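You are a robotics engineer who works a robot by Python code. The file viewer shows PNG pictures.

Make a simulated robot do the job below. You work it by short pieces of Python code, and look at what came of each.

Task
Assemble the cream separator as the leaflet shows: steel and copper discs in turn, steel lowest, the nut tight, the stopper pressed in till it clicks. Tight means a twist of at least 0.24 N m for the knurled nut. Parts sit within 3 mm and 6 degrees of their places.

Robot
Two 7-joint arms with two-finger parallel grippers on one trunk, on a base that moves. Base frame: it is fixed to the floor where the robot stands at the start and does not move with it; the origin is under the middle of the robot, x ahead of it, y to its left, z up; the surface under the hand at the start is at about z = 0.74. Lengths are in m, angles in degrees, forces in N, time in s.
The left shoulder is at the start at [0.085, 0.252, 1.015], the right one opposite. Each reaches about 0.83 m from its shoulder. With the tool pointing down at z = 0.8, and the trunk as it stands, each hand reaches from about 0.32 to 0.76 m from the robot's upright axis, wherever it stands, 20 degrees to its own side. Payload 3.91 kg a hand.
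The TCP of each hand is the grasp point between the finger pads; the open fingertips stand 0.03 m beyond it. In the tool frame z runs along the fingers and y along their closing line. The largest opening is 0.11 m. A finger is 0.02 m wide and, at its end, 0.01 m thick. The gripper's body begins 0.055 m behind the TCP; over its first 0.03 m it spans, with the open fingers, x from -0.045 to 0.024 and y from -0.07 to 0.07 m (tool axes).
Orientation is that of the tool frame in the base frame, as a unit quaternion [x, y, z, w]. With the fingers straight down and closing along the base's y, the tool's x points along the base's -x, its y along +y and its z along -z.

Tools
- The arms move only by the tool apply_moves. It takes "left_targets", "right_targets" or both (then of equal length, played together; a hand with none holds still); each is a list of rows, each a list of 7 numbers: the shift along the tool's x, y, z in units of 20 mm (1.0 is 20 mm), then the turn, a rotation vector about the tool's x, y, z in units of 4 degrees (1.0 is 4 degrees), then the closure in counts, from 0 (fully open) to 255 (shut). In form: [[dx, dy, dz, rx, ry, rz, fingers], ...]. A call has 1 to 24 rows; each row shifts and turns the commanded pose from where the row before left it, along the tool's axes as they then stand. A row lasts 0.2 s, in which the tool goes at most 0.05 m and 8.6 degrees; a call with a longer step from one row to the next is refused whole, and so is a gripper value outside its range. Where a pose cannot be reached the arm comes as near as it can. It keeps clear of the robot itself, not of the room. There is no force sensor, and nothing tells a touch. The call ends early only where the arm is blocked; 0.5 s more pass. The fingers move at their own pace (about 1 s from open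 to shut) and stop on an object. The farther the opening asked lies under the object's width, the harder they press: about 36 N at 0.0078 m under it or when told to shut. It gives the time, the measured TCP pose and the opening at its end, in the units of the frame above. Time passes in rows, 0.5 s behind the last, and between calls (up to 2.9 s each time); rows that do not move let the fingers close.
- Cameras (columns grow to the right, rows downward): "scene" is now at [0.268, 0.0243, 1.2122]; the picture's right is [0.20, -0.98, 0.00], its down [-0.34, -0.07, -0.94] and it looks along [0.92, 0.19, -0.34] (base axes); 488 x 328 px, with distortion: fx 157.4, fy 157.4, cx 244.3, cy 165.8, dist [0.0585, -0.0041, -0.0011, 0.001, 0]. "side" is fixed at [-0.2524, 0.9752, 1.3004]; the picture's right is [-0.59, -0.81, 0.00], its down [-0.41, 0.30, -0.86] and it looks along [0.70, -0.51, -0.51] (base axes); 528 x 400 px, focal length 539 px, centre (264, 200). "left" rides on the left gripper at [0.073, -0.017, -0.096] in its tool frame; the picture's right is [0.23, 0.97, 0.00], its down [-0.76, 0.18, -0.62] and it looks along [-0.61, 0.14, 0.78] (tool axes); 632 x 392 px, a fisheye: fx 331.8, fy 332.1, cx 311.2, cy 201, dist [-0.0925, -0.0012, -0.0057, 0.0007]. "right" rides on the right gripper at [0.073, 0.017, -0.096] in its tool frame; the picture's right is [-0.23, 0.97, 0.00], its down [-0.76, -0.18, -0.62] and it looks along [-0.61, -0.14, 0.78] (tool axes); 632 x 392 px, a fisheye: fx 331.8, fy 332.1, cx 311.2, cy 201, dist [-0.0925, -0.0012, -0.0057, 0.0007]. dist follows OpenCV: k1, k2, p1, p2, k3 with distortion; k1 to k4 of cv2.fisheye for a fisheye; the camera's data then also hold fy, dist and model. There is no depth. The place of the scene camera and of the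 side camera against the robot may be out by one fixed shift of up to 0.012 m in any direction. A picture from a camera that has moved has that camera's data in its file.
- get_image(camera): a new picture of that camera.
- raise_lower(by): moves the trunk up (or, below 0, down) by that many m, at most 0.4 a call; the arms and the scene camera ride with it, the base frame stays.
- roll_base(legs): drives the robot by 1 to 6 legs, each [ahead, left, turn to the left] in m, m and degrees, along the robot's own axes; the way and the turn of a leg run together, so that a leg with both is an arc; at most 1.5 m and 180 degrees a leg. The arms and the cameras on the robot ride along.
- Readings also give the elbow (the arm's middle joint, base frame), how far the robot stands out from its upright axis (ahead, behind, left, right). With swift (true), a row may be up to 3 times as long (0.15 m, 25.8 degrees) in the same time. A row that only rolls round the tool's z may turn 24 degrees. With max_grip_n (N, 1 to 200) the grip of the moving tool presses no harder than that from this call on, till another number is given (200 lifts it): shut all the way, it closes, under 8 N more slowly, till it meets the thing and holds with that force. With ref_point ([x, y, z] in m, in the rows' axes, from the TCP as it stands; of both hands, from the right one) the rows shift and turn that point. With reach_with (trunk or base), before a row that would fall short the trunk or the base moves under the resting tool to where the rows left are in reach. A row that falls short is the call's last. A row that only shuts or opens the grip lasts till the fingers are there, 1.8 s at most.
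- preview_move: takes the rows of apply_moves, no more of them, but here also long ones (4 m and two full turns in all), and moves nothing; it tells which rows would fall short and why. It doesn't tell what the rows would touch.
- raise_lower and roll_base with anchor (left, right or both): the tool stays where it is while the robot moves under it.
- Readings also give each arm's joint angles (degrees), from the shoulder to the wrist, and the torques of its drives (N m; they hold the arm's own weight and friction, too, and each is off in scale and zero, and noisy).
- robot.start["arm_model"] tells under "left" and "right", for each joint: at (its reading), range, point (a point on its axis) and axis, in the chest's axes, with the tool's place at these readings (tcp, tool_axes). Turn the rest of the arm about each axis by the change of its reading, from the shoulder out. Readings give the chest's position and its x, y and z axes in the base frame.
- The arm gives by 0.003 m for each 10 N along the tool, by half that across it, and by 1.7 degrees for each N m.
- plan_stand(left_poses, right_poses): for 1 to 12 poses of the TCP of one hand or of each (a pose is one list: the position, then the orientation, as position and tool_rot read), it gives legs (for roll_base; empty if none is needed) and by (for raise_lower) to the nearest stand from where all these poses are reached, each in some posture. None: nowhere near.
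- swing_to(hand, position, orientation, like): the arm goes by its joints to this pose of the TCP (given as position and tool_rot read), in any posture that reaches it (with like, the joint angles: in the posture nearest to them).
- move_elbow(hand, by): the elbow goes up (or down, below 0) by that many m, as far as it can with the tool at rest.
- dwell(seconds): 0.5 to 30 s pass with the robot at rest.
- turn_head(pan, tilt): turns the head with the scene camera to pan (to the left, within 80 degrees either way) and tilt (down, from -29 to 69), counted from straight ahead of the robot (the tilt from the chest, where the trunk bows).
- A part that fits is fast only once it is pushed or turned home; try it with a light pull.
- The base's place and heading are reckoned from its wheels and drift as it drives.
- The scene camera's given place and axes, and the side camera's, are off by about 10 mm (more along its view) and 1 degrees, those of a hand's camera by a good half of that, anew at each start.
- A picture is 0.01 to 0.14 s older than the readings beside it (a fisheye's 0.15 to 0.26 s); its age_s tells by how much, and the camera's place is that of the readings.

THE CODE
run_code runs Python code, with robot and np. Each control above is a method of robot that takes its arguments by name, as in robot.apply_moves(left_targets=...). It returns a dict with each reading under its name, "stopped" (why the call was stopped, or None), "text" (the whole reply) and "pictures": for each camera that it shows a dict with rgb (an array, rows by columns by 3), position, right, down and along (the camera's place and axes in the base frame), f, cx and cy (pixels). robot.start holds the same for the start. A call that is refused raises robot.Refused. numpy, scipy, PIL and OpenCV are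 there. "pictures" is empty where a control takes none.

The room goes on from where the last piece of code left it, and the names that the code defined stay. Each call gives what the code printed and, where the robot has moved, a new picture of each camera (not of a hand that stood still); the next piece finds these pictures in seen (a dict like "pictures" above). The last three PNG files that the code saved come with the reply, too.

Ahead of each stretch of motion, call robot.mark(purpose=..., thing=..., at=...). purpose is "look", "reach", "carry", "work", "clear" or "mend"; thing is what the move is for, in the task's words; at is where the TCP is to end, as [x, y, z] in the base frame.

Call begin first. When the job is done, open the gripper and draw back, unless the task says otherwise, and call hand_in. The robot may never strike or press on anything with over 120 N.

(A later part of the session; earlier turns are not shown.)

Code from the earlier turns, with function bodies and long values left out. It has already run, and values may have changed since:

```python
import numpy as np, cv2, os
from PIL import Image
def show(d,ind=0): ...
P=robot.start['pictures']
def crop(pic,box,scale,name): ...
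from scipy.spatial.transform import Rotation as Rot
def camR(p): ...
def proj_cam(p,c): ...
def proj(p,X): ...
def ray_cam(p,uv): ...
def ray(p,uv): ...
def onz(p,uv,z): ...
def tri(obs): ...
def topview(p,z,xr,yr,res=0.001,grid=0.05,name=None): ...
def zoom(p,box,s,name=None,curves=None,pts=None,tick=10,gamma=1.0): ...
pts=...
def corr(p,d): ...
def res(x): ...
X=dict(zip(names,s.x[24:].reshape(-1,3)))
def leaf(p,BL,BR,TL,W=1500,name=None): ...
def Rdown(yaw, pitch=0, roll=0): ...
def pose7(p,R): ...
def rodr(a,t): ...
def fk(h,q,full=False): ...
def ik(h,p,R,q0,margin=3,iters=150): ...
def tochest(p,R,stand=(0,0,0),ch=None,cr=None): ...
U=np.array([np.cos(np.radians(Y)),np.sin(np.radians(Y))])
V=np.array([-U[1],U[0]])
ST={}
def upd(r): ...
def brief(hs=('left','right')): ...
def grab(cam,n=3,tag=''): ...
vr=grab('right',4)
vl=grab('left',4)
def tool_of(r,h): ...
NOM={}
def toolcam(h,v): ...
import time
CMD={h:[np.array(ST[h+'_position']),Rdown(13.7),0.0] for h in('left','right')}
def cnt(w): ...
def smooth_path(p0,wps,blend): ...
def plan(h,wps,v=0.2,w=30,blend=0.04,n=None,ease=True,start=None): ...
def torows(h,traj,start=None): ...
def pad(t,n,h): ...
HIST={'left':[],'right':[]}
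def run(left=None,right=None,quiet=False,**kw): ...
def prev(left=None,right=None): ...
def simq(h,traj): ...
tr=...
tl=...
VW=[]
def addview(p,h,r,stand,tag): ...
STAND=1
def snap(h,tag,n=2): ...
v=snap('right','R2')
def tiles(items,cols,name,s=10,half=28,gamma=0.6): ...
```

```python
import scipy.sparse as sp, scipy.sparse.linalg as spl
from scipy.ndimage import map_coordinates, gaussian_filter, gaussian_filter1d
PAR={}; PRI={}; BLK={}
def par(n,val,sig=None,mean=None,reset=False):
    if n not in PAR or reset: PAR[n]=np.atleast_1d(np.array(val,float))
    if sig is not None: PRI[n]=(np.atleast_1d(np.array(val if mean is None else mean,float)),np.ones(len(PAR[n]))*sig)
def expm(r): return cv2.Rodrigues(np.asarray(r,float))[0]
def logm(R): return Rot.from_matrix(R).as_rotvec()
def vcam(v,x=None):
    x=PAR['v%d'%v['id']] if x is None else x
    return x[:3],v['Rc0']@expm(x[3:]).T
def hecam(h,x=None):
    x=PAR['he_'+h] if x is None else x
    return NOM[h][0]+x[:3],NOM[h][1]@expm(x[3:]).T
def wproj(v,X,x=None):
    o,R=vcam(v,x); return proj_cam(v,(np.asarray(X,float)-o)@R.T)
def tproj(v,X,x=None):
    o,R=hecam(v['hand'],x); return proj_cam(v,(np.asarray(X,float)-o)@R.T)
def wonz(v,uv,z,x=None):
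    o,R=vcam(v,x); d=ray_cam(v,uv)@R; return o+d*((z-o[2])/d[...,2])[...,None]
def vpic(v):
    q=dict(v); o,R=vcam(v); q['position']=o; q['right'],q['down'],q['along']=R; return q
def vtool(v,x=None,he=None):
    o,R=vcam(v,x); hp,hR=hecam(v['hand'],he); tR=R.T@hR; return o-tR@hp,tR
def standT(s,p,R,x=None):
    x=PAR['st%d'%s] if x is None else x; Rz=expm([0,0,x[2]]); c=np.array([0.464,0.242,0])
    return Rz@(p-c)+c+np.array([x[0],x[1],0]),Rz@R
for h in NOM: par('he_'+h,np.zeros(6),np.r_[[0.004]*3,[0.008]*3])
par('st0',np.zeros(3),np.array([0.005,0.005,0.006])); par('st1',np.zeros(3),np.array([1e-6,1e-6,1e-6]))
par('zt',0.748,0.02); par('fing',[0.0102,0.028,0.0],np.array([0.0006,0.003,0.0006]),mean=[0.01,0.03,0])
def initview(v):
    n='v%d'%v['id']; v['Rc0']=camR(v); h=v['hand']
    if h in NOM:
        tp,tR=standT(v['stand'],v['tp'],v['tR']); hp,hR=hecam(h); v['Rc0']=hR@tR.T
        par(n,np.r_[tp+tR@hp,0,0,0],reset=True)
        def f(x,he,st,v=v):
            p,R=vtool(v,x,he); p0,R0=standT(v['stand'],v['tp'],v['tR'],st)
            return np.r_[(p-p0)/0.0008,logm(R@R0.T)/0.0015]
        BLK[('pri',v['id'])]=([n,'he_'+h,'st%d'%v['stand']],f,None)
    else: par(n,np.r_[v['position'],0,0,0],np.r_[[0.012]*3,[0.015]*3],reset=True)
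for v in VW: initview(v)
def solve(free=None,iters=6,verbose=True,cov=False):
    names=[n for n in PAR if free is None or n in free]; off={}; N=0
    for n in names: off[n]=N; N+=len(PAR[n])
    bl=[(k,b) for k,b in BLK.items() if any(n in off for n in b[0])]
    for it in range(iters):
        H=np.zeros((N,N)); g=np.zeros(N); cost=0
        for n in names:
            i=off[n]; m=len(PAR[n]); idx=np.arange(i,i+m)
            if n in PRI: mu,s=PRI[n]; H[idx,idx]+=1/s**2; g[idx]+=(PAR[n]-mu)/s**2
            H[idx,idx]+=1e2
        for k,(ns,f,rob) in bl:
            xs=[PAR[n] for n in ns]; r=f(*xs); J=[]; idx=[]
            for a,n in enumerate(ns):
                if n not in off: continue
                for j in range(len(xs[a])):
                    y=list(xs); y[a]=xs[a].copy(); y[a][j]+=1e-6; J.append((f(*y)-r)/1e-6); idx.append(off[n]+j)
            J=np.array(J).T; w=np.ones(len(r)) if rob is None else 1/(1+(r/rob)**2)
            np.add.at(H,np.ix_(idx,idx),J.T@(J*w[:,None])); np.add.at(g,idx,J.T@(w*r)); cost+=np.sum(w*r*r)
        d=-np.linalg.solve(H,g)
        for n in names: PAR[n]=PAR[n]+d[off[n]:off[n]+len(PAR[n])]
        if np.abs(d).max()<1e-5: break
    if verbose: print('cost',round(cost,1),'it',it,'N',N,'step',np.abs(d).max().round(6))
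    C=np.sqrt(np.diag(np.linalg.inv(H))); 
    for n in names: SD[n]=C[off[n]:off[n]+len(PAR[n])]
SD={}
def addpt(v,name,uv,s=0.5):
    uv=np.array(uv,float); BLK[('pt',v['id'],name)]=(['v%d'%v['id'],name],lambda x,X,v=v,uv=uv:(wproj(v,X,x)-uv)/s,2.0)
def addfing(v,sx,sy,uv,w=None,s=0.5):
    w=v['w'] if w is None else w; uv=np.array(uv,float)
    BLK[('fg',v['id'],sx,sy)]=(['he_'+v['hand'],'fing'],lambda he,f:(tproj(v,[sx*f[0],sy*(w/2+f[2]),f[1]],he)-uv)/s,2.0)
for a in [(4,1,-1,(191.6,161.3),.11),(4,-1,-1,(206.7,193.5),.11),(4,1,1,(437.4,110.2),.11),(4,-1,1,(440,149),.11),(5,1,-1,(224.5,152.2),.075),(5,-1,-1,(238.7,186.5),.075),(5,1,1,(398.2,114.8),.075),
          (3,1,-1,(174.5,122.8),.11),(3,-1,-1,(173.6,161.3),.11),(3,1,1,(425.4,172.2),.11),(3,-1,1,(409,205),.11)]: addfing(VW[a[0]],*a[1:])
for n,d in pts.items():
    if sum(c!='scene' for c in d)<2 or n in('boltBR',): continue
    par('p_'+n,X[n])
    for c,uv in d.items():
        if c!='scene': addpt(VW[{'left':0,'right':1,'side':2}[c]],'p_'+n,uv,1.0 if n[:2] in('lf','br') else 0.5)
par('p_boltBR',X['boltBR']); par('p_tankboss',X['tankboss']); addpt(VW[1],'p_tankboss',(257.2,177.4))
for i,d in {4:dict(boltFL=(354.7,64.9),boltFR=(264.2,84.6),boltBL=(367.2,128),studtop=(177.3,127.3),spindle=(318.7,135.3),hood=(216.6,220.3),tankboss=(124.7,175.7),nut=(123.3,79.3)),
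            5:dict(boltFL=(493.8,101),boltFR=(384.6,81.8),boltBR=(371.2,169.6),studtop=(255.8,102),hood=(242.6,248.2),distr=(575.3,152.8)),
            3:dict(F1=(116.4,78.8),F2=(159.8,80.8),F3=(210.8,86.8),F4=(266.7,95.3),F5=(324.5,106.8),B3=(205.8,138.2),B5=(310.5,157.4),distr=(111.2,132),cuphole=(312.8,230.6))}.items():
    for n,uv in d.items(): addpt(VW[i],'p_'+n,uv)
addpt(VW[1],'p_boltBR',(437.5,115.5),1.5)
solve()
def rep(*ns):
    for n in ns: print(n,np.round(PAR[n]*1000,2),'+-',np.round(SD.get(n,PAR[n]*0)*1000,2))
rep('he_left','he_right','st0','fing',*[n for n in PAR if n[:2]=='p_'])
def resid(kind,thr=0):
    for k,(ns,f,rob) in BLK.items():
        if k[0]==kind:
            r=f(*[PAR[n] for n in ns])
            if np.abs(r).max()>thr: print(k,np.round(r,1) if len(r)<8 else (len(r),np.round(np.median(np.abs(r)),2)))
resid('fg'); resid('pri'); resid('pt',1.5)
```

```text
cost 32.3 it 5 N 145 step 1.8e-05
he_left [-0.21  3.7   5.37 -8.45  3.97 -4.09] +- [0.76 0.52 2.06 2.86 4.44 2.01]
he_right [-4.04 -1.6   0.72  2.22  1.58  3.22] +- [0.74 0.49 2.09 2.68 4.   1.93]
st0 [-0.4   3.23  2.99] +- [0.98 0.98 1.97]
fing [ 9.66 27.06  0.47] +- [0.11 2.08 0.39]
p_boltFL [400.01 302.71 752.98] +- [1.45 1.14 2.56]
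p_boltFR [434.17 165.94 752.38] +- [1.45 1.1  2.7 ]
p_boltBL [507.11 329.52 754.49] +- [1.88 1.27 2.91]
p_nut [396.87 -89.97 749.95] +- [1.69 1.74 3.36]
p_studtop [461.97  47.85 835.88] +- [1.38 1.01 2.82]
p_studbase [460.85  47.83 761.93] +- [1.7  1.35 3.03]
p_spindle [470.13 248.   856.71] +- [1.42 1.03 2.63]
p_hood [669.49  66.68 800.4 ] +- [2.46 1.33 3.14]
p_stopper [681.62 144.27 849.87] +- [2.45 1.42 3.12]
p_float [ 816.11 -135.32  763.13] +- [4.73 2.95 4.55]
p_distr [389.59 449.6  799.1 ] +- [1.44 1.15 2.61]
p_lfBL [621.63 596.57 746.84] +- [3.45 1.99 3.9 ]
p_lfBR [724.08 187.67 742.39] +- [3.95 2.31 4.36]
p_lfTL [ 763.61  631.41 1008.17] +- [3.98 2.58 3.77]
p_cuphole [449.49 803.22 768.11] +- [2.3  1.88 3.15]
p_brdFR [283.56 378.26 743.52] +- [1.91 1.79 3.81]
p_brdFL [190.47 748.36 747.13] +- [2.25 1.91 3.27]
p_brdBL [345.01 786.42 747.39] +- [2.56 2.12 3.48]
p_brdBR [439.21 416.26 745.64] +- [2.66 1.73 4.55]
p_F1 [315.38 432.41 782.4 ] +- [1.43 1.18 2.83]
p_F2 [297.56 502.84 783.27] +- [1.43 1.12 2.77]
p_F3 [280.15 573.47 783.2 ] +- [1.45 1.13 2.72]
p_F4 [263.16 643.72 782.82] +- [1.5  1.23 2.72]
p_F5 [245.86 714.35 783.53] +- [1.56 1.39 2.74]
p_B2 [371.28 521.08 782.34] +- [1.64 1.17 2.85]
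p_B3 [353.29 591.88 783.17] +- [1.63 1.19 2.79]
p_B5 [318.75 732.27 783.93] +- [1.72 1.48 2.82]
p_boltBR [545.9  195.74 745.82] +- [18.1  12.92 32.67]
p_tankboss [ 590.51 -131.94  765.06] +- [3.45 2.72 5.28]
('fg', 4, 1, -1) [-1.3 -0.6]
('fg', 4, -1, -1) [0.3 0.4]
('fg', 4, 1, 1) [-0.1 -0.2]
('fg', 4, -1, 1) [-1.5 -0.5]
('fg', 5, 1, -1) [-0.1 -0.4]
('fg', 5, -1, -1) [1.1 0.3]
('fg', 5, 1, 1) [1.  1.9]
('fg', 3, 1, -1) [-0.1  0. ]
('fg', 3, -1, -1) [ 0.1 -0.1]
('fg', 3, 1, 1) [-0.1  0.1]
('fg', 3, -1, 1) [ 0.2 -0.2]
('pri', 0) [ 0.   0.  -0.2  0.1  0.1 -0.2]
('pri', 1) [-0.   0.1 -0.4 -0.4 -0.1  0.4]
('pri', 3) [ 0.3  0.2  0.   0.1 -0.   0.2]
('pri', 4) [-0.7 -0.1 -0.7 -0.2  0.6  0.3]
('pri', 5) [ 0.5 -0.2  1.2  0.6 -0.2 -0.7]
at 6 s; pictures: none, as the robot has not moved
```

```python
def gmask(v):
    if 'mask' in v: return v['mask']
    Hh,W=v['rgb'].shape[:2]; m=np.zeros((Hh,W),np.uint8)
    if v['hand'] in NOM:
        for sy in(-1,1):
            w=v['w']/2
            for (z0,z1,t) in((0.008,0.029,0.0105),(-0.03,0.008,0.017),(-0.06,-0.03,0.022)):
                q=tproj(v,[[x,sy*(w+y),z] for x in(-0.0105,0.0105) for y in(0,t) for z in np.linspace(z0,z1,4)])
                cv2.fillConvexPoly(m,cv2.convexHull(np.round(q).astype(np.int32)),1)
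        poly={'right':[(70,392),(80,330),(88,280),(250,275),(400,254),(550,212),(580,240),(632,330),(632,392)],'left':[(0,392),(10,320),(30,255),(55,228),(200,280),(350,306),(520,304),(560,392)]}[v['hand']]
        cv2.fillPoly(m,[np.array(poly,np.int32)],1)
        yy,xx=np.mgrid[:Hh,:W]; m[np.hypot(xx-311,yy-201)>305]=1
        m=cv2.dilate(m,np.ones((5,5),np.uint8))
    m[:2]=1;m[-2:]=1;m[:,:2]=1;m[:,-2:]=1
    v['mask']=m==0; return v['mask']
def inmask(v,uv):
    m=gmask(v); u=np.round(uv).astype(int); ok=(u[...,0]>=0)&(u[...,0]<m.shape[1])&(u[...,1]>=0)&(u[...,1]<m.shape[0])
    return ok&m[np.clip(u[...,1],0,m.shape[0]-1),np.clip(u[...,0],0,m.shape[1]-1)]
def rect(v,xr,yr,res):
    xs=np.arange(xr[0],xr[1],res); ys=np.arange(yr[0],yr[1],res)
    Xg=np.stack(list(np.meshgrid(xs,ys,indexing='ij'))+[np.full((len(xs),len(ys)),PAR['zt'][0])],-1)
    uv=wproj(v,Xg).astype(np.float32); im=cv2.remap(v['rgb'].astype(np.float32),uv[...,0],uv[...,1],cv2.INTER_CUBIC)
    r_,g_,b_=[im[...,k]+1e-3 for k in range(3)]
    ok=inmask(v,uv)&(g_/r_>0.62)&(g_/r_<0.86)&(b_/r_>0.2)&(b_/r_<0.56)&(r_>50)
    d=Xg[...,:2]-np.array([0.47,0.248]); u_=d@U; v_=d@V
    ok&=(u_>-0.195)&(u_<0.42)&(abs(v_)<0.6)&~((u_<0.02)&(u_>-0.16)&(v_>0.15)&(v_<0.57))
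    sc=np.linalg.norm(np.gradient(uv,axis=0),axis=-1),np.linalg.norm(np.gradient(uv,axis=1),axis=-1)
    L=np.log(np.clip(im.sum(-1),1,None)); L=gaussian_filter(L,1.0)-gaussian_filter(L,5)
    return L.astype(np.float32),cv2.erode(ok.astype(np.uint8),np.ones((7,7),np.uint8))>0,np.minimum(*sc),xs,ys
def texmatch(va,vb,res=0.001,hs=16,step=22,xr=(0.2,0.95),yr=(-0.35,0.9)):
    A,ma,sa,xs,ys=rect(va,xr,yr,res); B,mb,sb,_,_=rect(vb,xr,yr,res); ok=ma&mb&(sa>0.3)&(sb>0.3)
    gx,gy=np.gradient(A); out=[]; ii,jj=np.mgrid[-hs:hs+1,-hs:hs+1]
    for i in range(hs+5,len(xs)-hs-5,step):
        for j in range(hs+5,len(ys)-hs-5,step):
            sl=(slice(i-hs,i+hs+1),slice(j-hs,j+hs+1))
            if ok[sl].mean()<0.98: continue
            a=A[sl]-A[sl].mean(); G=np.stack([gx[sl].ravel(),gy[sl].ravel()],1); Hm=G.T@G; d=np.zeros(2)
            for it in range(8):
                b=cv2.getRectSubPix(B,(2*hs+1,2*hs+1),(float(j+d[1]),float(i+d[0]))); b=b-b.mean(); k=a.std()/(b.std()+1e-9)
                d-=np.linalg.solve(Hm+np.eye(2)*np.trace(Hm)*0.002,G.T@(b*k-a).ravel())
                if np.abs(d).max()>4.5: break
            ncc=(a*b).mean()/(a.std()*b.std()+1e-12)
            if np.abs(d).max()>4.5 or ncc<0.75: continue
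            ev,E=np.linalg.eigh(Hm); var=np.mean((b*k-a)**2)*25
            s=np.sqrt(var/ev+(0.25/min(sa[i,j],sb[i,j],1.2))**2)*res
            Xa=np.array([xs[i],ys[j],PAR['zt'][0]]); out.append((wproj(va,Xa),wproj(vb,Xa+np.r_[d*res,0]),(E/s).T))
    key=('tex',va['id'],vb['id']); BLK.pop(key,None)
    if len(out)<4: return len(out)
    ra=ray_cam(va,np.array([o[0] for o in out])); rb=ray_cam(vb,np.array([o[1] for o in out])); Wm=np.array([o[2] for o in out])
    def f(xa,xb,zt):
        def hit(v,x,r):
            o,R=vcam(v,x); d=r@R; return (o+d*((zt[0]-o[2])/d[:,2])[:,None])[:,:2]
        return np.einsum('nij,nj->ni',Wm,hit(va,xa,ra)-hit(vb,xb,rb)).ravel()
    BLK[key]=(['v%d'%va['id'],'v%d'%vb['id'],'zt'],f,1.5); return len(out)
par('zt',0.74,0.003,reset=True)
t0=time.time()
for k in range(2):
    print([texmatch(VW[a],VW[b]) for a,b in((0,3),(0,4),(1,4),(1,5),(4,5),(3,4),(0,1))]); solve()
print(time.time()-t0)
rep('zt','he_left','he_right','st0','fing','p_studtop','p_spindle','p_F1','p_F5'); resid('tex'); resid('pri')
```

```text
[37, 95, 104, 75, 84, 25, 35]
cost 257.7 it 4 N 145 step 5e-06
[33, 96, 105, 74, 84, 25, 36]
cost 251.0 it 3 N 145 step 2e-06
13.243906497955322
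zt [739.6] +- [1.79]
he_left [-0.92  4.4   5.03 -4.16 10.06 -2.81] +- [0.55 0.28 1.72 1.33 1.43 1.42]
he_right [-4.77 -1.6   0.2   2.09  8.26  3.18] +- [0.55 0.26 1.73 1.11 1.34 1.33]
st0 [0.05 2.92 3.87] +- [0.76 0.78 1.32]
fing [ 9.63 27.18  0.5 ] +- [0.11 1.81 0.38]
p_studtop [460.22  47.62 836.99] +- [1.03 0.76 2.02]
p_spindle [468.79 247.08 856.65] +- [1.09 0.74 2.04]
p_F1 [314.13 430.86 781.72] +- [1.01 0.81 2.17]
p_F5 [244.72 713.2  781.44] +- [1.04 1.03 2.08]
('tex', 0, 3) (66, np.float64(0.16))
('tex', 0, 4) (192, np.float64(0.2))
('tex', 1, 4) (210, np.float64(0.25))
('tex', 1, 5) (148, np.float64(0.27))
('tex', 4, 5) (168, np.float64(0.27))
('tex', 3, 4) (50, np.float64(0.23))
('tex', 0, 1) (72, np.float64(0.18))
('pri', 0) [ 0.1  0.3 -1.3 -0.4 -0.3 -0.4]
('pri', 1) [-0.1 -0.2 -0.4 -0.7 -0.9  0.7]
('pri', 3) [ 0.2  0.4 -0.2  0.1  0.6  0.8]
('pri', 4) [ 0.4 -1.1 -1.1  0.1  0.4  0.9]
('pri', 5) [-0.6  0.5  3.   0.1  0.9 -1.5]
at 6 s; pictures: none, as the robot has not moved
```

```python
for v in VW:
    if v['hand'] in NOM: print(v['id'],v['tp_read'],v['tp_cam'],vtool(v)[0],v['cmd'])
TYP={}   # object -> type
HELD={}  # object -> hand (pose in tool frame)
def deftype(t,circs):
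    for i,(n,(r,dz)) in enumerate(circs.items()): par('c_%s_%s'%(t,n),[r,dz],np.array([0.005,1e-6 if i==0 else 0.006]),reset=True)
def addcircdef(t,n,r,dz,s=(0.005,0.006)): par('c_%s_%s'%(t,n),[r,dz],np.array(s),reset=True)
def defobj(o,t,p,tilt=1e-6,held=None,s=0.02):
    TYP[o]=t; par('o_'+o,np.r_[p,0,0],np.r_[np.ones(3)*s,tilt,tilt],reset=True)
    if held: HELD[o]=held
def circ3(o,ob,c,th):
    R=expm([ob[3],ob[4],0]); sg=-1 if o in HELD else 1
    return ob[:3]+np.stack([c[0]*np.cos(th),c[0]*np.sin(th),np.full_like(th,sg*c[1])],-1)@R.T
def oproj(v,o,Xp,x=None): return tproj(v,Xp,x) if o in HELD else wproj(v,Xp,x)
def cpts(v,o,n,th=None):
    th=np.linspace(0,2*np.pi,72,endpoint=False) if th is None else th
    return oproj(v,o,circ3(o,PAR['o_'+o],PAR['c_%s_%s'%(TYP[o],n)],th))
def camaz(v,o):
    c=hecam(v['hand'])[0] if o in HELD else vcam(v)[0]; d=c-PAR['o_'+o][:3]; return np.arctan2(d[1],d[0])
def sample(v,uv):
    if 'f32' not in v: v['f32']=v['rgb'].astype(np.float32)
    sh=uv.shape[:-1]; u=uv.reshape(-1,2)
    return np.stack([map_coordinates(v['f32'][...,k],[u[:,1],u[:,0]],order=1,mode='nearest') for k in range(3)],-1).reshape(*sh,3)
def addcirc(v,o,n,rng=(0,180),k=1.5,s=0.35,gmin=5,pol=0,excl=None):
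    """rng: |angle from the camera's azimuth| in degrees; pol: +1 brighter outside, -1 darker outside, or an RGB vector (outside minus inside)"""
    q=cpts(v,o,n); per=np.linalg.norm(np.diff(q,axis=0),axis=1).sum(); N=int(np.clip(per/3,16,120))
    a=np.linspace(-180,180,N,endpoint=False); a=a[(abs(a)>=rng[0])&(abs(a)<=rng[1])]; th=camaz(v,o)+np.radians(a)
    q=cpts(v,o,n,th); t=cpts(v,o,n,th+1e-3)-q; t/=np.linalg.norm(t,axis=1,keepdims=True); nn=np.stack([t[:,1],-t[:,0]],1)
    cen=cpts(v,o,n).mean(0); nn*=np.sign(np.sum(nn*(q-cen),1))[:,None]
    off=np.arange(-k-1.5,k+1.51,0.25); prof=np.mean([sample(v,q[:,None]+nn[:,None]*off[None,:,None]+t[:,None]*e) for e in(-1,0,1)],0)
    gr=gaussian_filter1d(prof,2.0,axis=1,order=1,mode='nearest')*4
    if np.ndim(pol): G=np.clip(gr@(np.array(pol)/np.linalg.norm(pol)),0,None)
    else:
        G=np.linalg.norm(gr,axis=-1)
        if pol: G=G*(np.sign(gr.sum(-1))==pol)
    pk=np.zeros_like(G,bool); pk[:,1:-1]=(G[:,1:-1]>=G[:,:-2])&(G[:,1:-1]>G[:,2:]); pk&=(abs(off)<=k)[None]
    sc=G*pk*np.exp(-0.5*(off/k)**2); j=np.clip(sc.argmax(1),1,len(off)-2); i=np.arange(len(q))
    den=G[i,j-1]-2*G[i,j]+G[i,j+1]; d=off[j]+0.25*0.5*(G[i,j-1]-G[i,j+1])/np.where(abs(den)<1e-9,-1,den)
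    ok=(sc[i,j]>0)&(G[i,j]>gmin)&inmask(v,q)
    if excl is not None: ok&=~excl(q)
    key=('ci',v['id'],o,n); BLK.pop(key,None)
    if ok.sum()<4: return 0
    uv=(q+nn*d[:,None])[ok]; th=th[ok]; nn=nn[ok]; EDG[key]=uv; ss=s*max(1,np.sqrt(ok.sum()/15))
    BLK[key]=([('he_'+v['hand']) if o in HELD else 'v%d'%v['id'],'o_'+o,'c_%s_%s'%(TYP[o],n)],lambda x,ob,c:np.sum((oproj(v,o,circ3(o,ob,c,th),x)-uv)*nn,1)/ss,0.5/ss)
    return int(ok.sum())
EDG={}
def over(v,objs,s=None,m=12,edges=False,gamma=0.8,size=700,only=None):
    cur=[]
    for o in objs:
        pre='c_%s_'%TYP[o]
        for n in PAR:
            if n.startswith(pre) and (only is None or n[len(pre):] in only):
                cur.append(EDG.get(('ci',v['id'],o,n[len(pre):]),np.zeros((0,2))) if edges else cpts(v,o,n[len(pre):]))
    a=np.vstack([cpts(v,o,n[len('c_%s_'%TYP[o]):]) for o in objs for n in PAR if n.startswith('c_%s_'%TYP[o])]); c=(a.min(0)+a.max(0))/2; hf=int((a.max(0)-a.min(0)).max()/2+m)
    im=zoom(v,(int(c[0])-hf,int(c[1])-hf,int(c[0])+hf,int(c[1])+hf),size/(2*hf),curves=cur,gamma=gamma); return cv2.resize(im,(size,size))
def sheet(ims,cols,name):
    ims=list(ims)
    while len(ims)%cols: ims.append(np.zeros_like(ims[0]))
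    Image.fromarray(np.vstack([np.hstack(ims[i:i+cols]) for i in range(0,len(ims),cols)])).save(name)
def reptype(t): rep(*[n for n in PAR if n.startswith('c_%s_'%t)])
deftype('hs',dict(ro=(0.0565,0),ri=(0.051,0),col=(0.018,-0.04))); defobj('hs','hs',[0.4688,0.247,0.885])
deftype('bb',dict(ro=(0.039,0),ri=(0.0285,0.004),top=(0.005,0.079))); defobj('bb','bb',[0.460,0.0476,0.758])
sheet([over(VW[i],['hs'],size=500) for i in(1,4,2)]+[over(VW[i],['bb'],size=500) for i in(4,5,2)],3,'a.png')
```

```text
0 [0.3064 0.4612 1.0742] [0.3058 0.4609 1.0752] [0.3054 0.4636 1.0737] None
1 [0.3647 0.0164 1.1429] [0.3671 0.0164 1.143 ] [0.3668 0.0188 1.1426] None
3 [0.1852 0.6565 1.0726] [0.1838 0.6559 1.0736] [0.1847 0.6565 1.0729] [0.1852 0.6565 1.0726]
4 [0.346  0.2402 1.1429] [0.349  0.2396 1.1415] [0.3478 0.239  1.1413] [0.346  0.2402 1.1429]
5 [0.426  0.0842 0.9837] [0.4265 0.0848 0.9839] [0.4258 0.0849 0.9862] [0.425 0.085 0.985]
at 6 s; pictures: a.png
```

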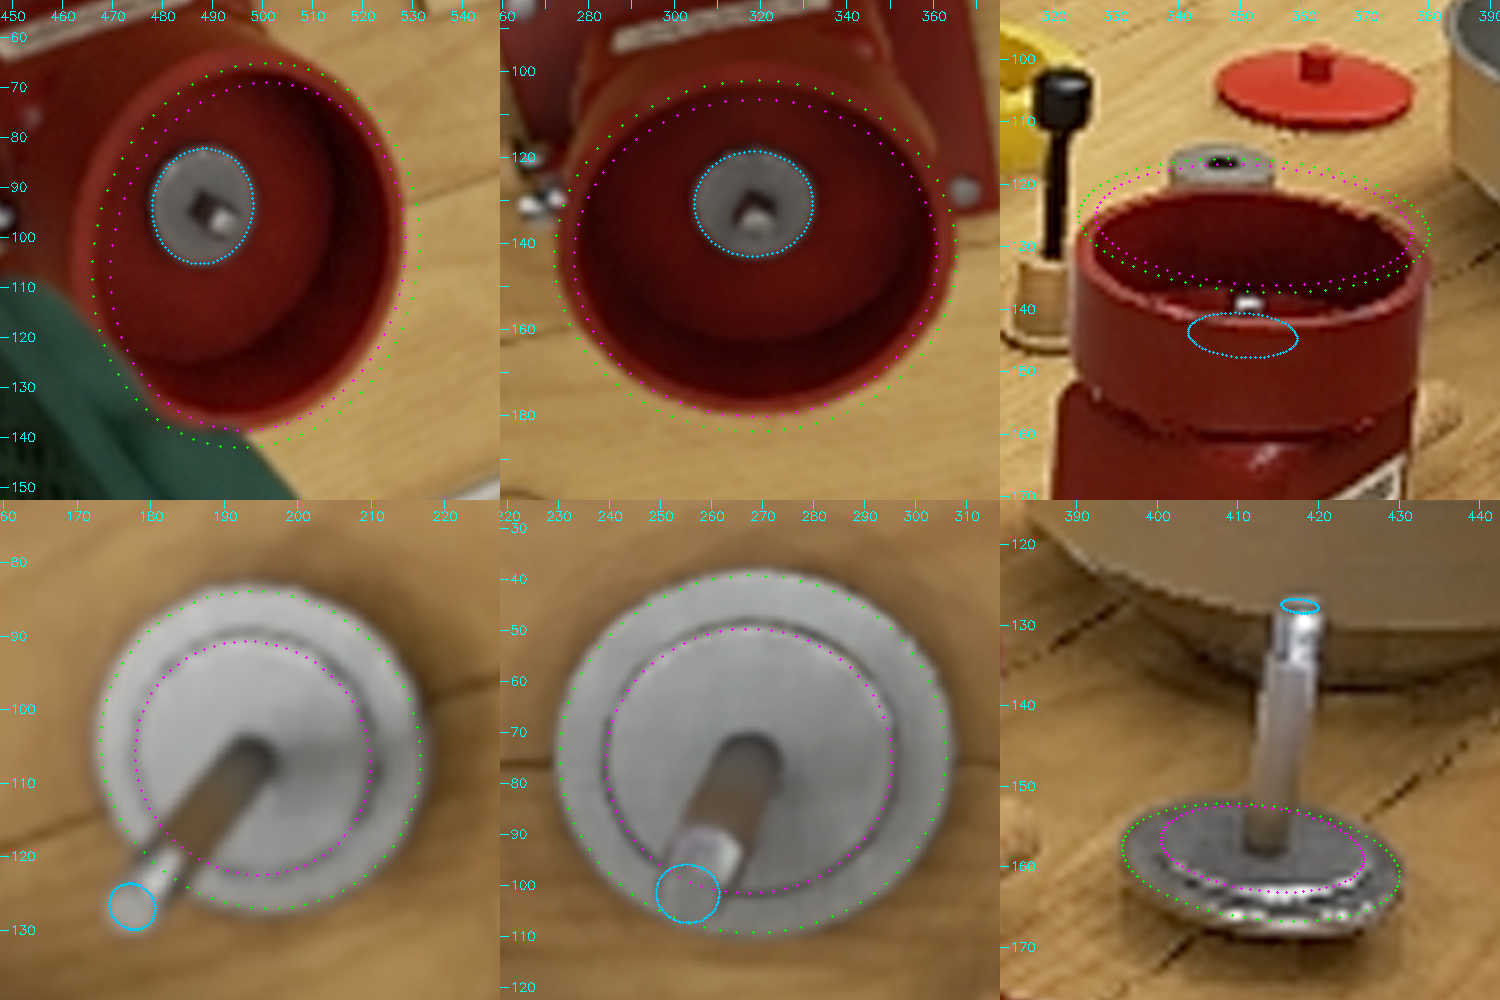

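```python
deftype('hs',dict(ro=(0.058,0),ri=(0.0525,0),col=(0.0182,-0.031),fl=(0.0525,-0.035))); defobj('hs','hs',[0.4688,0.247,0.875])
PRI['c_hs_ri']=(PRI['c_hs_ri'][0],np.array([0.005,0.0005]))
def obs_hs(v,k=1.5,col=True):
    n=[addcirc(v,'hs','ro',(95,180),k,pol=(0.3,1,0.3)),addcirc(v,'hs','ri',(0,180),k,pol=(1,0.1,0.05),gmin=3)]
    if col: n.append(addcirc(v,'hs','col',(0,180),k,pol=(0,-1,-1)))
    return n
def obs_bb(v,k=1.5):
    return [addcirc(v,'bb','ro',(70,165),k,pol=(0,-0.3,-1)),addcirc(v,'bb','ri',(0,160),k,pol=-1,gmin=2)]
for k in(2.5,1.5,1.2):
    print([obs_hs(VW[i],k) for i in(1,4)],[obs_hs(VW[i],k,False) for i in(0,2,5)],[obs_bb(VW[i],k) for i in(0,1,4,5)],addcirc(VW[2],'bb','ro',(80,160),k,pol=(0,-0.3,-1)))
    solve(iters=3)
rep('zt','he_left','he_right','o_hs','o_bb','p_studtop','p_spindle'); reptype('hs'); reptype('bb'); resid('pri')
sheet([over(VW[i],['hs'],size=500) for i in(5,4,2)]+[over(VW[i],['bb'],size=500) for i in(4,5,2)],3,'a.png')
```

```text
[[25, 50, 22], [43, 82, 26]] [[13, 26], [19, 38], [14, 36]] [[18, 21], [26, 31], [24, 29], [38, 48]] 12
cost 356.6 it 2 N 169 step 0.00041
[[25, 49, 22], [43, 81, 27]] [[13, 26], [19, 38], [14, 32]] [[18, 20], [26, 33], [24, 29], [40, 49]] 12
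cost 346.4 it 2 N 169 step 0.000223
[[25, 49, 22], [43, 81, 27]] [[13, 26], [19, 36], [14, 31]] [[18, 20], [26, 33], [24, 29], [40, 49]] 8
cost 338.4 it 2 N 169 step 6.3e-05
zt [739.64] +- [1.78]
he_left [-0.9   4.39  5.01 -4.24  9.87 -2.88] +- [0.55 0.28 1.7  1.31 1.39 1.41]
he_right [-4.76 -1.6   0.19  2.11  8.09  3.24] +- [0.55 0.25 1.72 1.07 1.27 1.31]
o_hs [468.73 247.21 874.7   -0.     0.  ] +- [0.84 0.54 1.75 0.   0.  ]
o_bb [459.49  47.68 758.58   0.    -0.  ] +- [0.91 0.68 1.82 0.   0.  ]
p_studtop [459.91  47.78 837.88] +- [1.02 0.75 1.99]
p_spindle [468.68 247.01 857.2 ] +- [1.07 0.73 1.99]
c_hs_ro [57.86 -0.  ] +- [0.2 0. ]
c_hs_ri [51.66  0.35] +- [0.11 0.26]
c_hs_col [ 18.25 -29.51] +- [0.1  0.38]
c_hs_fl [ 52.5 -35. ] +- [4.99 5.99]
c_bb_ro [39.8  0. ] +- [0.14 0.  ]
c_bb_ri [28.02  1.79] +- [0.1  0.41]
c_bb_top [ 5. 79.] +- [4.99 5.99]
('pri', 0) [ 0.1  0.2 -1.3 -0.3 -0.4 -0.4]
('pri', 1) [-0.1 -0.1 -0.4 -0.8 -0.9  0.7]
('pri', 3) [ 0.2  0.5 -0.2  0.1  0.6  0.8]
('pri', 4) [ 0.4 -1.2 -1.1  0.2  0.4  0.9]
('pri', 5) [-0.6  0.5  2.9  0.1  0.9 -1.5]
at 6 s; pictures: a.png
```

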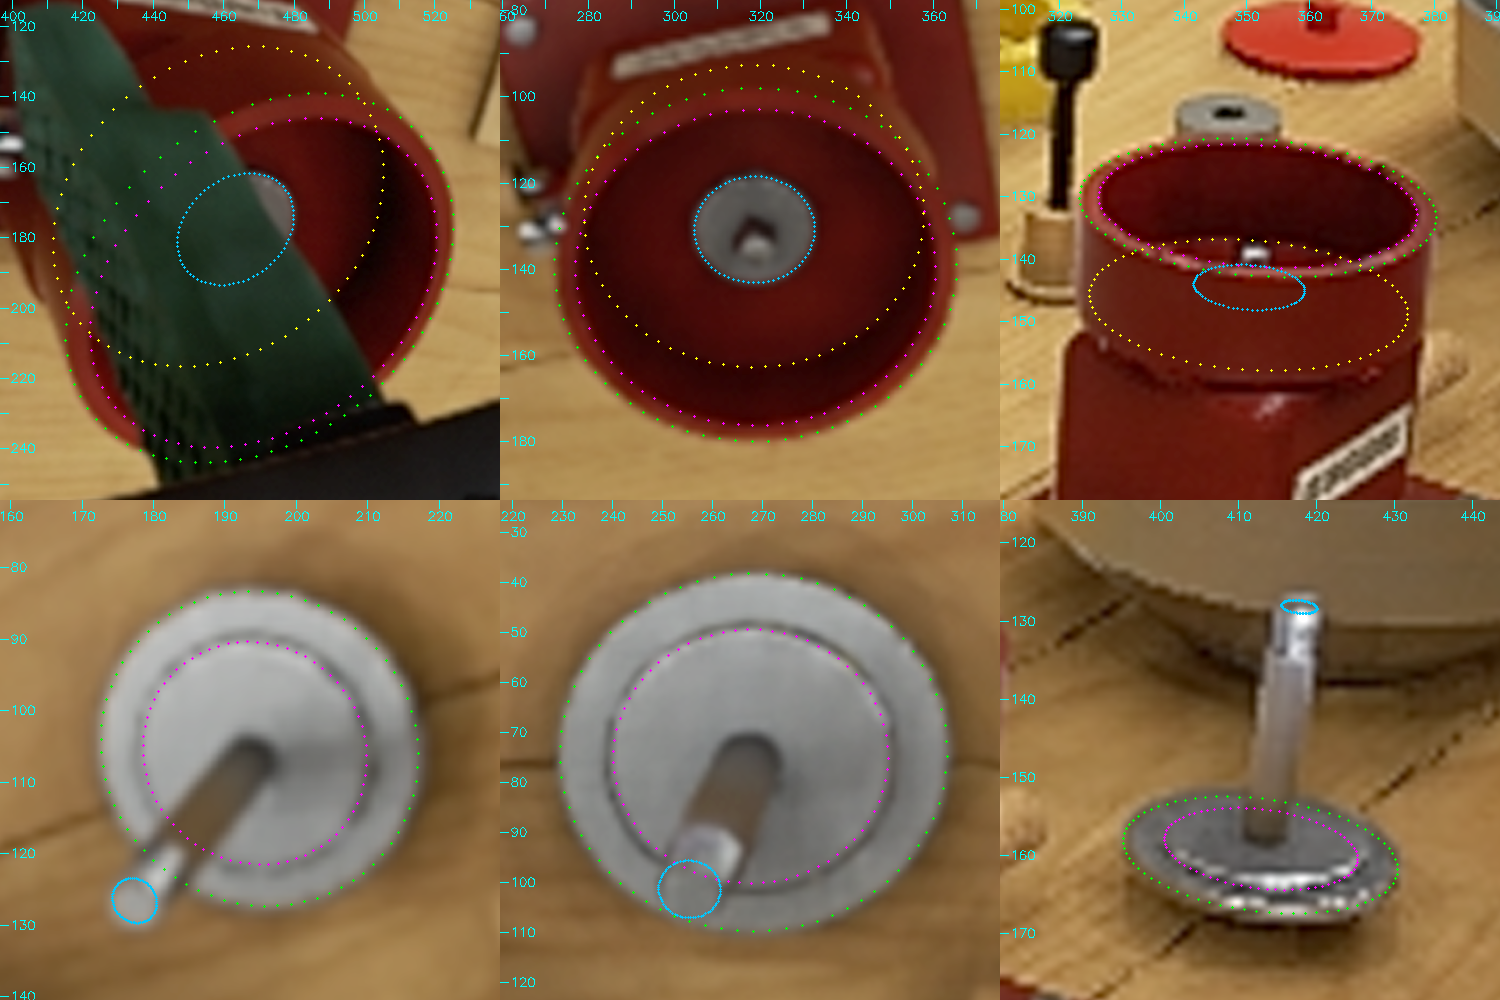

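```python
OFF={'left':np.zeros(3),'right':np.array([0.0012,-0.0005,0])}
def T(h,p): return np.asarray(p,float)-OFF[h]
def newview(h,tag,ref=(),hs=False,n=2,solve_=True):
    v=snap(h,tag,n); initview(v)
    if h in NOM:
        for k in range(2):
            m=[texmatch(VW[a],v) for a in ref]; solve(free=['v%d'%v['id']],verbose=False)
        if hs:
            for k in(2.5,1.3):
                m2=obs_hs(v,k,hs=='col'); solve(free=['v%d'%v['id']],verbose=False)
            m.append(m2)
        p,R=vtool(v); print('matches',m,'tool',p,'true-cmd mm',np.round((p-v['cmd'])*1000,1),'rot',np.round(np.degrees(logm(R@CMD[h][1].as_matrix().T)),2))
    return v
bx,by=PAR['o_bb'][:2]
r=run(right=plan('right',[(T('right',[bx,by,0.885]),None,cnt(0.04)),(T('right',[bx,by,0.818]),None,cnt(0.032))],v=[0.2,0.12]))
v=newview('right','R3',(1,4,5))
sheet([over(v,['bb'],m=50,size=900)],1,'a.png')
```

```text
right cmd [0.4583 0.0482 0.818 ] read-cmd mm [ 4.   2.2 45.9] rot [2.58 0.1  0.38] w 0.0351 
    q [107.9, 48.5, -92.5, 119.0, 80.2, -82.3, 54.4] tau [14.81, 0.72, 7.91, 1.5, -0.01, 0.01, -0.04]
STOPPED stopped in row 7 (right hand): the arm was blocked; the commanded pose is now the measured one t: 8.0
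left_position: [0.1861, 0.6568, 1.0744]
left_tool_rot: [-0.119, 0.993, 0.0, 0.001]
left_grip_width: 0.1101
left_joint angles: [60.0, 117.5, -21.9, 125.8, 116.3, -87.1, 22.4]
left_joint torques: [3.47, 11.71, 6.82, -3.01, 0.03, -0.1, -0.01]
left_elbow: [-0.1228, 0.6781, 1.2647]
right_position: [0.4623, 0.0504, 0.8639]
right_tool_rot: [-0.262, 0.965, 0.022, 0.005]
right_grip_width: 0.0351
right_joint angles: [107.9, 48.5, -92.5, 119.0, 80.2, -82.3, 54.4]
right_joint torques: [14.81, 0.72, 7.91, 1.5, -0.01, 0.01, -0.04]
right_elbow: [0.4058, -0.2609, 1.0862]
right joints allow a turn about the tool's z of: [120.0, -220.0]
trunk travel left (down, up): [-0.395, 0.119]
robot x, y, heading: [-0.0035, 0.1391, 13.8]
stands out: [0.48, 0.293, 0.629, 0.546]
chest position: [0.0426, 0.148, 1.1391]
chest axes: [[0.8626, 0.2098, -0.4603], [-0.2363, 0.9717, 0.0], [0.4473, 0.1088, 0.8878]]
head pan, tilt: [11.8, 20.1]
stopped in row 7 (right hand): the arm was blocked; the commanded pose is now the measured one
view 6 R3
matches [19, 25, 25] tool [0.4635 0.0488 0.864 ] true-cmd mm [ 5.2  0.6 46. ] rot [2.3  0.07 0.46]
at 9 s; pictures: scene, right, side, a.png
```

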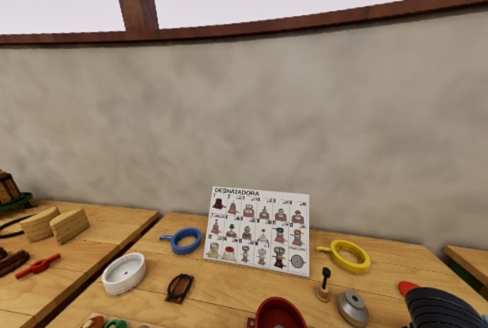

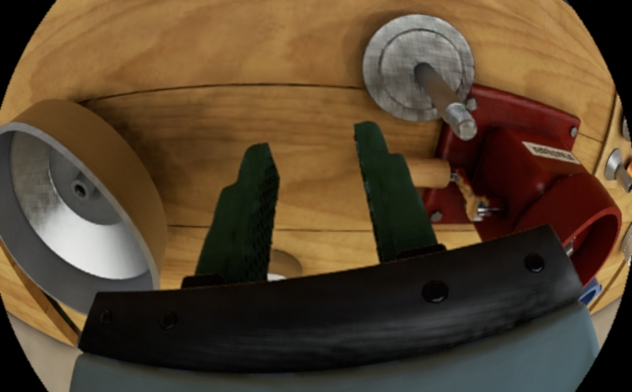

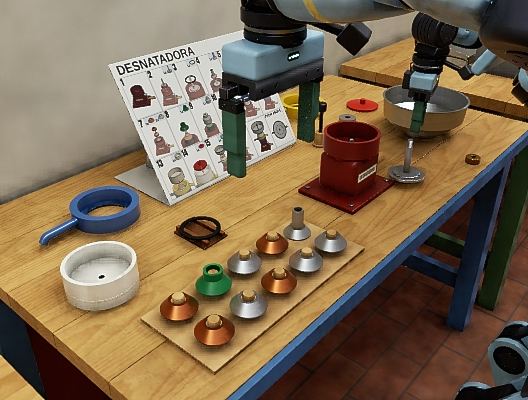

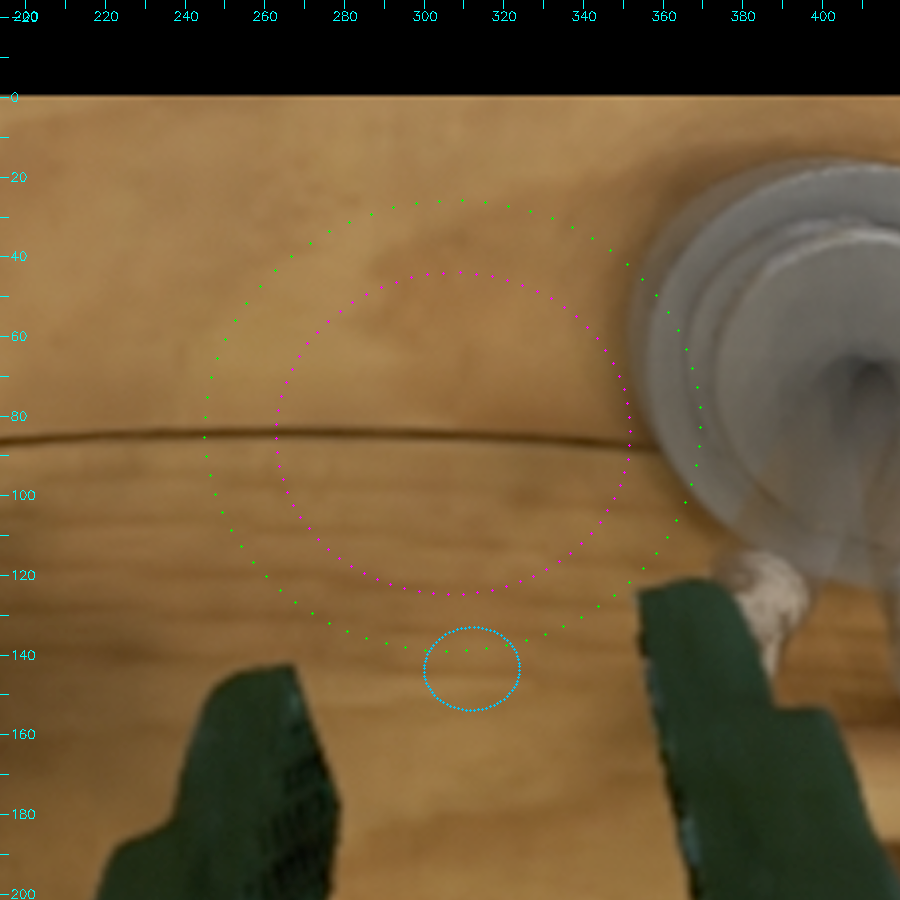

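```python
old=VW[6]
v=snap('right','R3b',1); initview(v); time.sleep(0.5); v2=grab('right',1)
print(np.abs(v['rgb'].astype(float)-v2['rgb']).max(), np.abs(v['rgb'].astype(float)-seen['right']['rgb']).max(), v['position'],old['position'])
zoom(v,(230,0,560,230),4.5,'a.png')
vs=grab('side',2); zoom(vs,(320,60,500,220),7,'b.png')
t_=plan('right',[([0.4583,0.0482,0.885],None,cnt(0.04)),([0.4583,0.0482,0.818],None,cnt(0.032))],v=[0.2,0.12],start=(np.array([0.425,0.085,0.985]),Rdown(30),cnt(0.075)))
for a in t_: print(a[0],round(a[2]))
print(np.array(torows('right',t_,start=(np.array([0.425,0.085,0.985]),Rdown(30),cnt(0.075)))))
```

```text
view 7 R3b
11.0 136.0 [0.3925 0.0248 0.9613] [0.3926 0.0247 0.961 ]
[0.4305 0.0789 0.9685] 95
[0.4415 0.0668 0.9354] 122
[0.4518 0.0554 0.9018] 149
[0.4567 0.0499 0.8732] 165
[0.4582 0.0483 0.8512] 172
[0.4583 0.0482 0.8291] 178
[0.4583 0.0482 0.818 ] 181
[[ -0.0863  -0.401    0.8264   0.       0.       0.      94.6321]
 [ -0.1725  -0.8019   1.6528   0.       0.       0.     121.6237]
 [ -0.1605  -0.746    1.6784   0.       0.       0.     148.6152]
 [ -0.078   -0.3625   1.4311   0.       0.       0.     165.3327]
 [ -0.0232  -0.1078   1.1007   0.       0.       0.     171.5269]
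 [ -0.0015  -0.0068   1.107    0.       0.       0.     177.7211]
 [  0.       0.       0.5536   0.       0.       0.     180.8182]]
at 9 s; pictures: a.png, b.png
```

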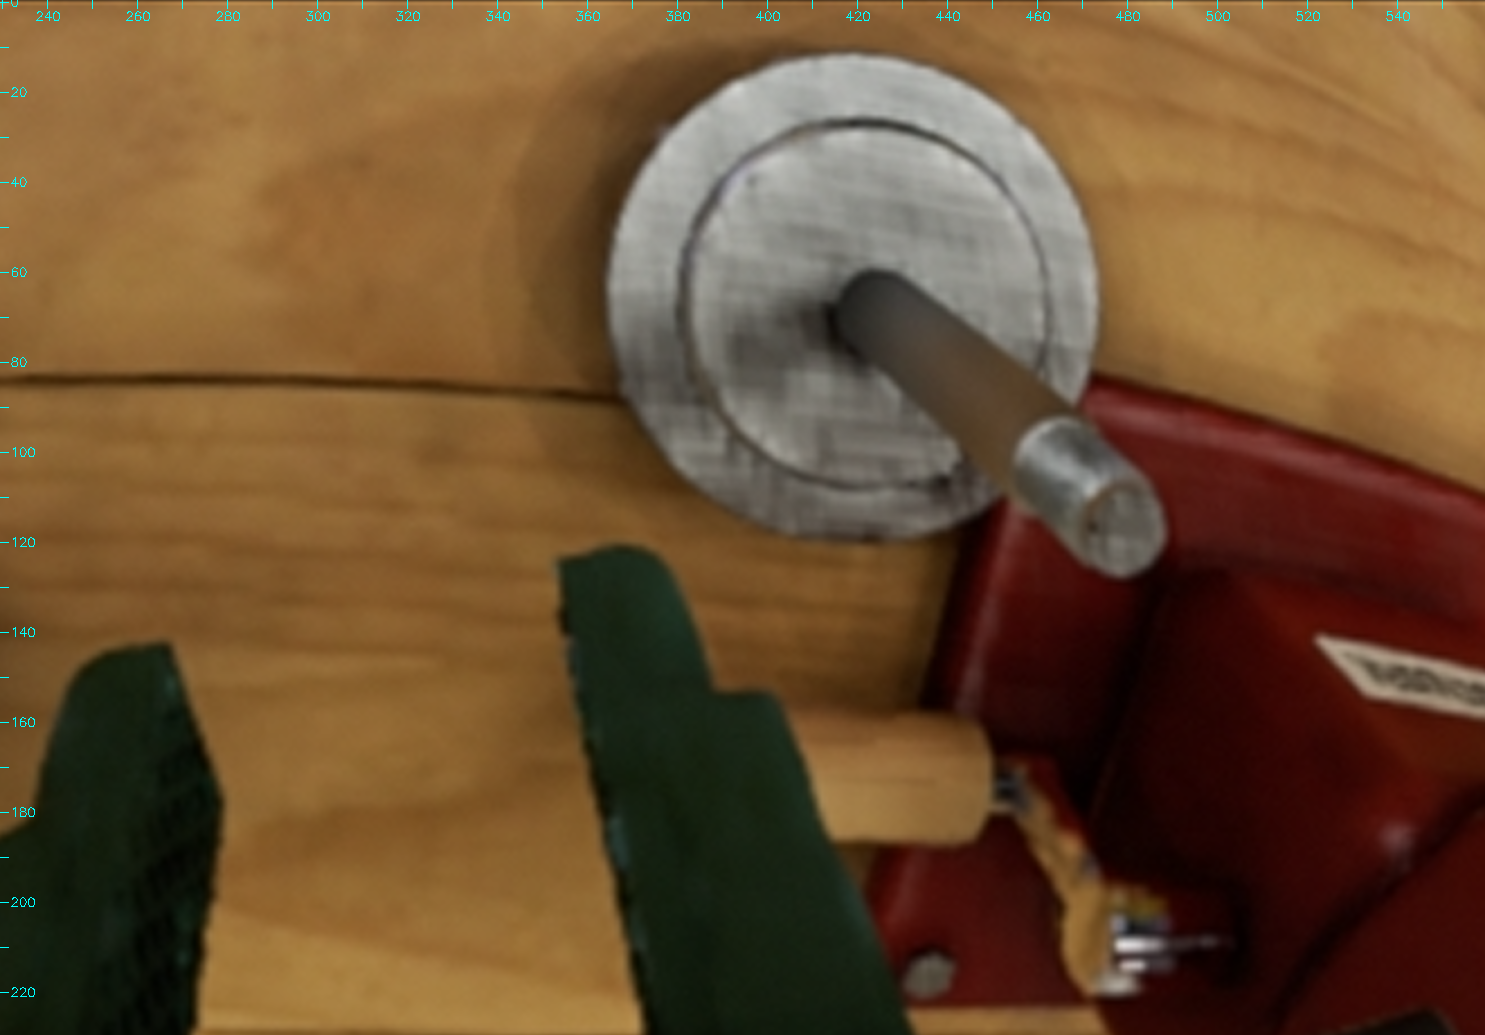

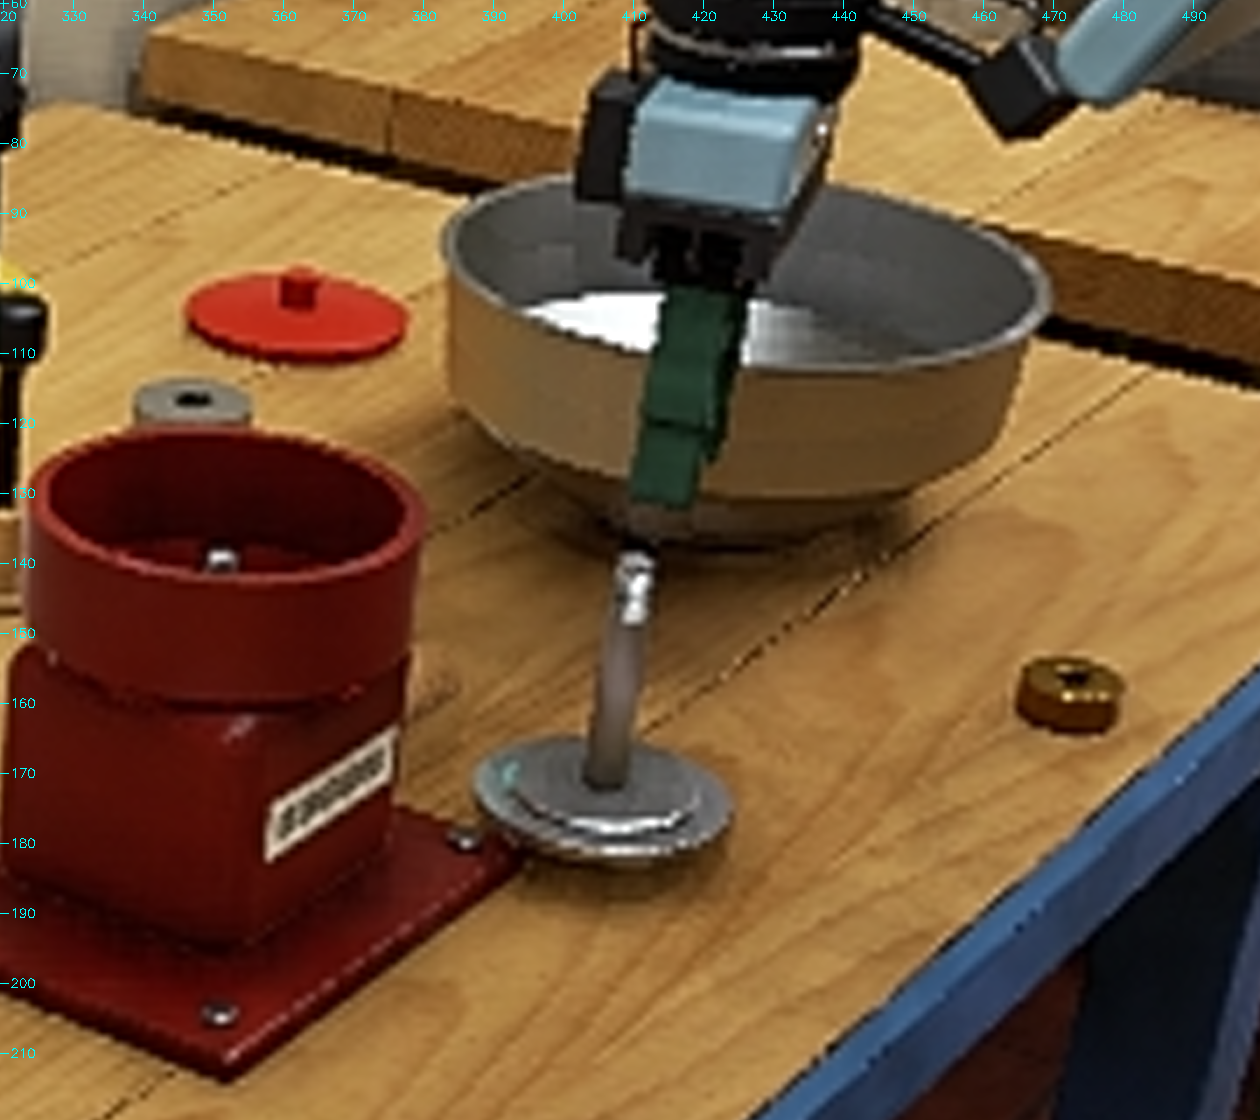

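```python
def dropview(i):
    for k in [k for k,b in BLK.items() if 'v%d'%i in b[0] or (k[0] in('ci','fg') and k[1]==i)]: del BLK[k]
    PAR.pop('v%d'%i,None)
dropview(6)
v=VW[7]
for k in range(2): print([texmatch(VW[a],v) for a in(1,4,5)]); solve(free=['v7'],verbose=False)
addpt(v,'p_boltBR',(435.8,216)); addpt(v,'p_boltFL',(574.5,131.5),1.5); addfing(v,1,-1,(267.3,142.3),0.0351); addfing(v,-1,-1,(279.2,177.8),0.0351); addfing(v,1,1,(353,123.5),0.0351)
p=wonz(v,np.array([419.,66.]),0.7586); defobj('bb2','bb',p)
for k in(3,1.5,1.2):
    print(addcirc(v,'bb2','ro',(0,140),k,pol=(0,-0.3,-1)),addcirc(v,'bb2','ri',(0,130),k,pol=-1,gmin=2)); solve(free=['o_bb2'],verbose=False)
BLK[('samez','bb2')]=(['o_bb','o_bb2'],lambda a,b:np.array([(a[2]-b[2])/0.0001]),None)
solve(); rep('he_right','fing','zt','o_bb2','o_hs'); resid('pri'); resid('fg',1.2); print(vtool(v)[0])
print('stud top',wonz(v,np.array([479.3,117.]),0.838))
print('handle end',tri([(vpic(VW[5]),np.array([310.5,130])),(vpic(VW[4]),np.array([228.,130])),(vpic(VW[1]),np.array([389.,106]))]))
print('handle root',tri([(vpic(VW[5]),np.array([369.5,132.5])),(vpic(v),np.array([450.,174])),(vpic(VW[1]),np.array([423.,93.5]))]))
sheet([over(v,['bb2'],m=20,size=750)],1,'a.png')
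def ortho(v,c,z,half,res,name=None,gamma=1.0,stretch=False):
    xs=np.arange(half,-half,-res); Xg=np.stack(list(np.meshgrid(c[0]+xs,c[1]+xs,indexing='ij'))+[np.full((len(xs),len(xs)),z)],-1)
    uv=wproj(v,Xg).astype(np.float32); im=cv2.remap(v['rgb'],uv[...,0],uv[...,1],cv2.INTER_CUBIC)
    if gamma!=1: im=(255*(im/255.)**gamma).astype(np.uint8)
    if name: Image.fromarray(im).save(name)
    return im
sheet([ortho(v,PAR['o_bb2'],0.761,0.045,0.00012),ortho(VW[5],PAR['o_bb'],0.761,0.045,0.00012)],2,'b.png')
sheet([ortho(VW[i],PAR['o_hs'],0.8452,0.025,0.0001,gamma=0.6) for i in(1,4)]+[ortho(VW[4],PAR['o_hs'],0.854,0.025,0.0001,gamma=0.6)],3,'c.png')
```

```text
[19, 25, 25]
[20, 26, 26]
53 41
86 57
80 55
cost 397.6 it 5 N 180 step 7e-06
he_right [-4.26 -1.54 -0.19  2.47  8.32  2.83] +- [0.35 0.2  1.69 0.93 1.12 1.23]
fing [ 9.66 27.71  0.89] +- [0.08 1.71 0.19]
zt [740.36] +- [1.71]
o_bb2 [421.27 115.54 759.49   0.    -0.  ] +- [0.6  0.5  1.75 0.   0.  ]
o_hs [468.14 247.52 875.31  -0.     0.  ] +- [0.6  0.46 1.7  0.   0.  ]
('pri', 0) [ 0.   0.1 -1.2 -0.4 -0.4 -0.4]
('pri', 1) [-0.   0.1 -0.6 -0.5 -1.1  0.6]
('pri', 3) [ 0.2  0.6 -0.1  0.1  0.6  0.8]
('pri', 4) [ 0.6 -0.8 -1.3  0.5  0.3  0.9]
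('pri', 5) [-0.5  1.4  2.9  0.3  0.9 -1.6]
('pri', 7) [-0.2 -1.4  0.2 -1.2 -0.1  0.4]
('fg', 4, -1, 1) [-1.3 -0.6]
('fg', 5, 1, 1) [1.7 2.1]
('fg', 7, 1, -1) [-0.9 -1.2]
[0.4631 0.0495 0.8653]
stud top [0.4212 0.1166 0.838 ]
handle end (array([0.4993, 0.1065, 0.7764]), [array([ 0.9, -0.7]), array([-0. ,  0.6]), array([-0.4,  0.1])])
handle root (array([0.4848, 0.1645, 0.7766]), [array([-0.5,  0.2]), array([-0.5,  1.1]), array([ 0.1, -0.9])])
at 9 s; pictures: a.png, b.png, c.png
```

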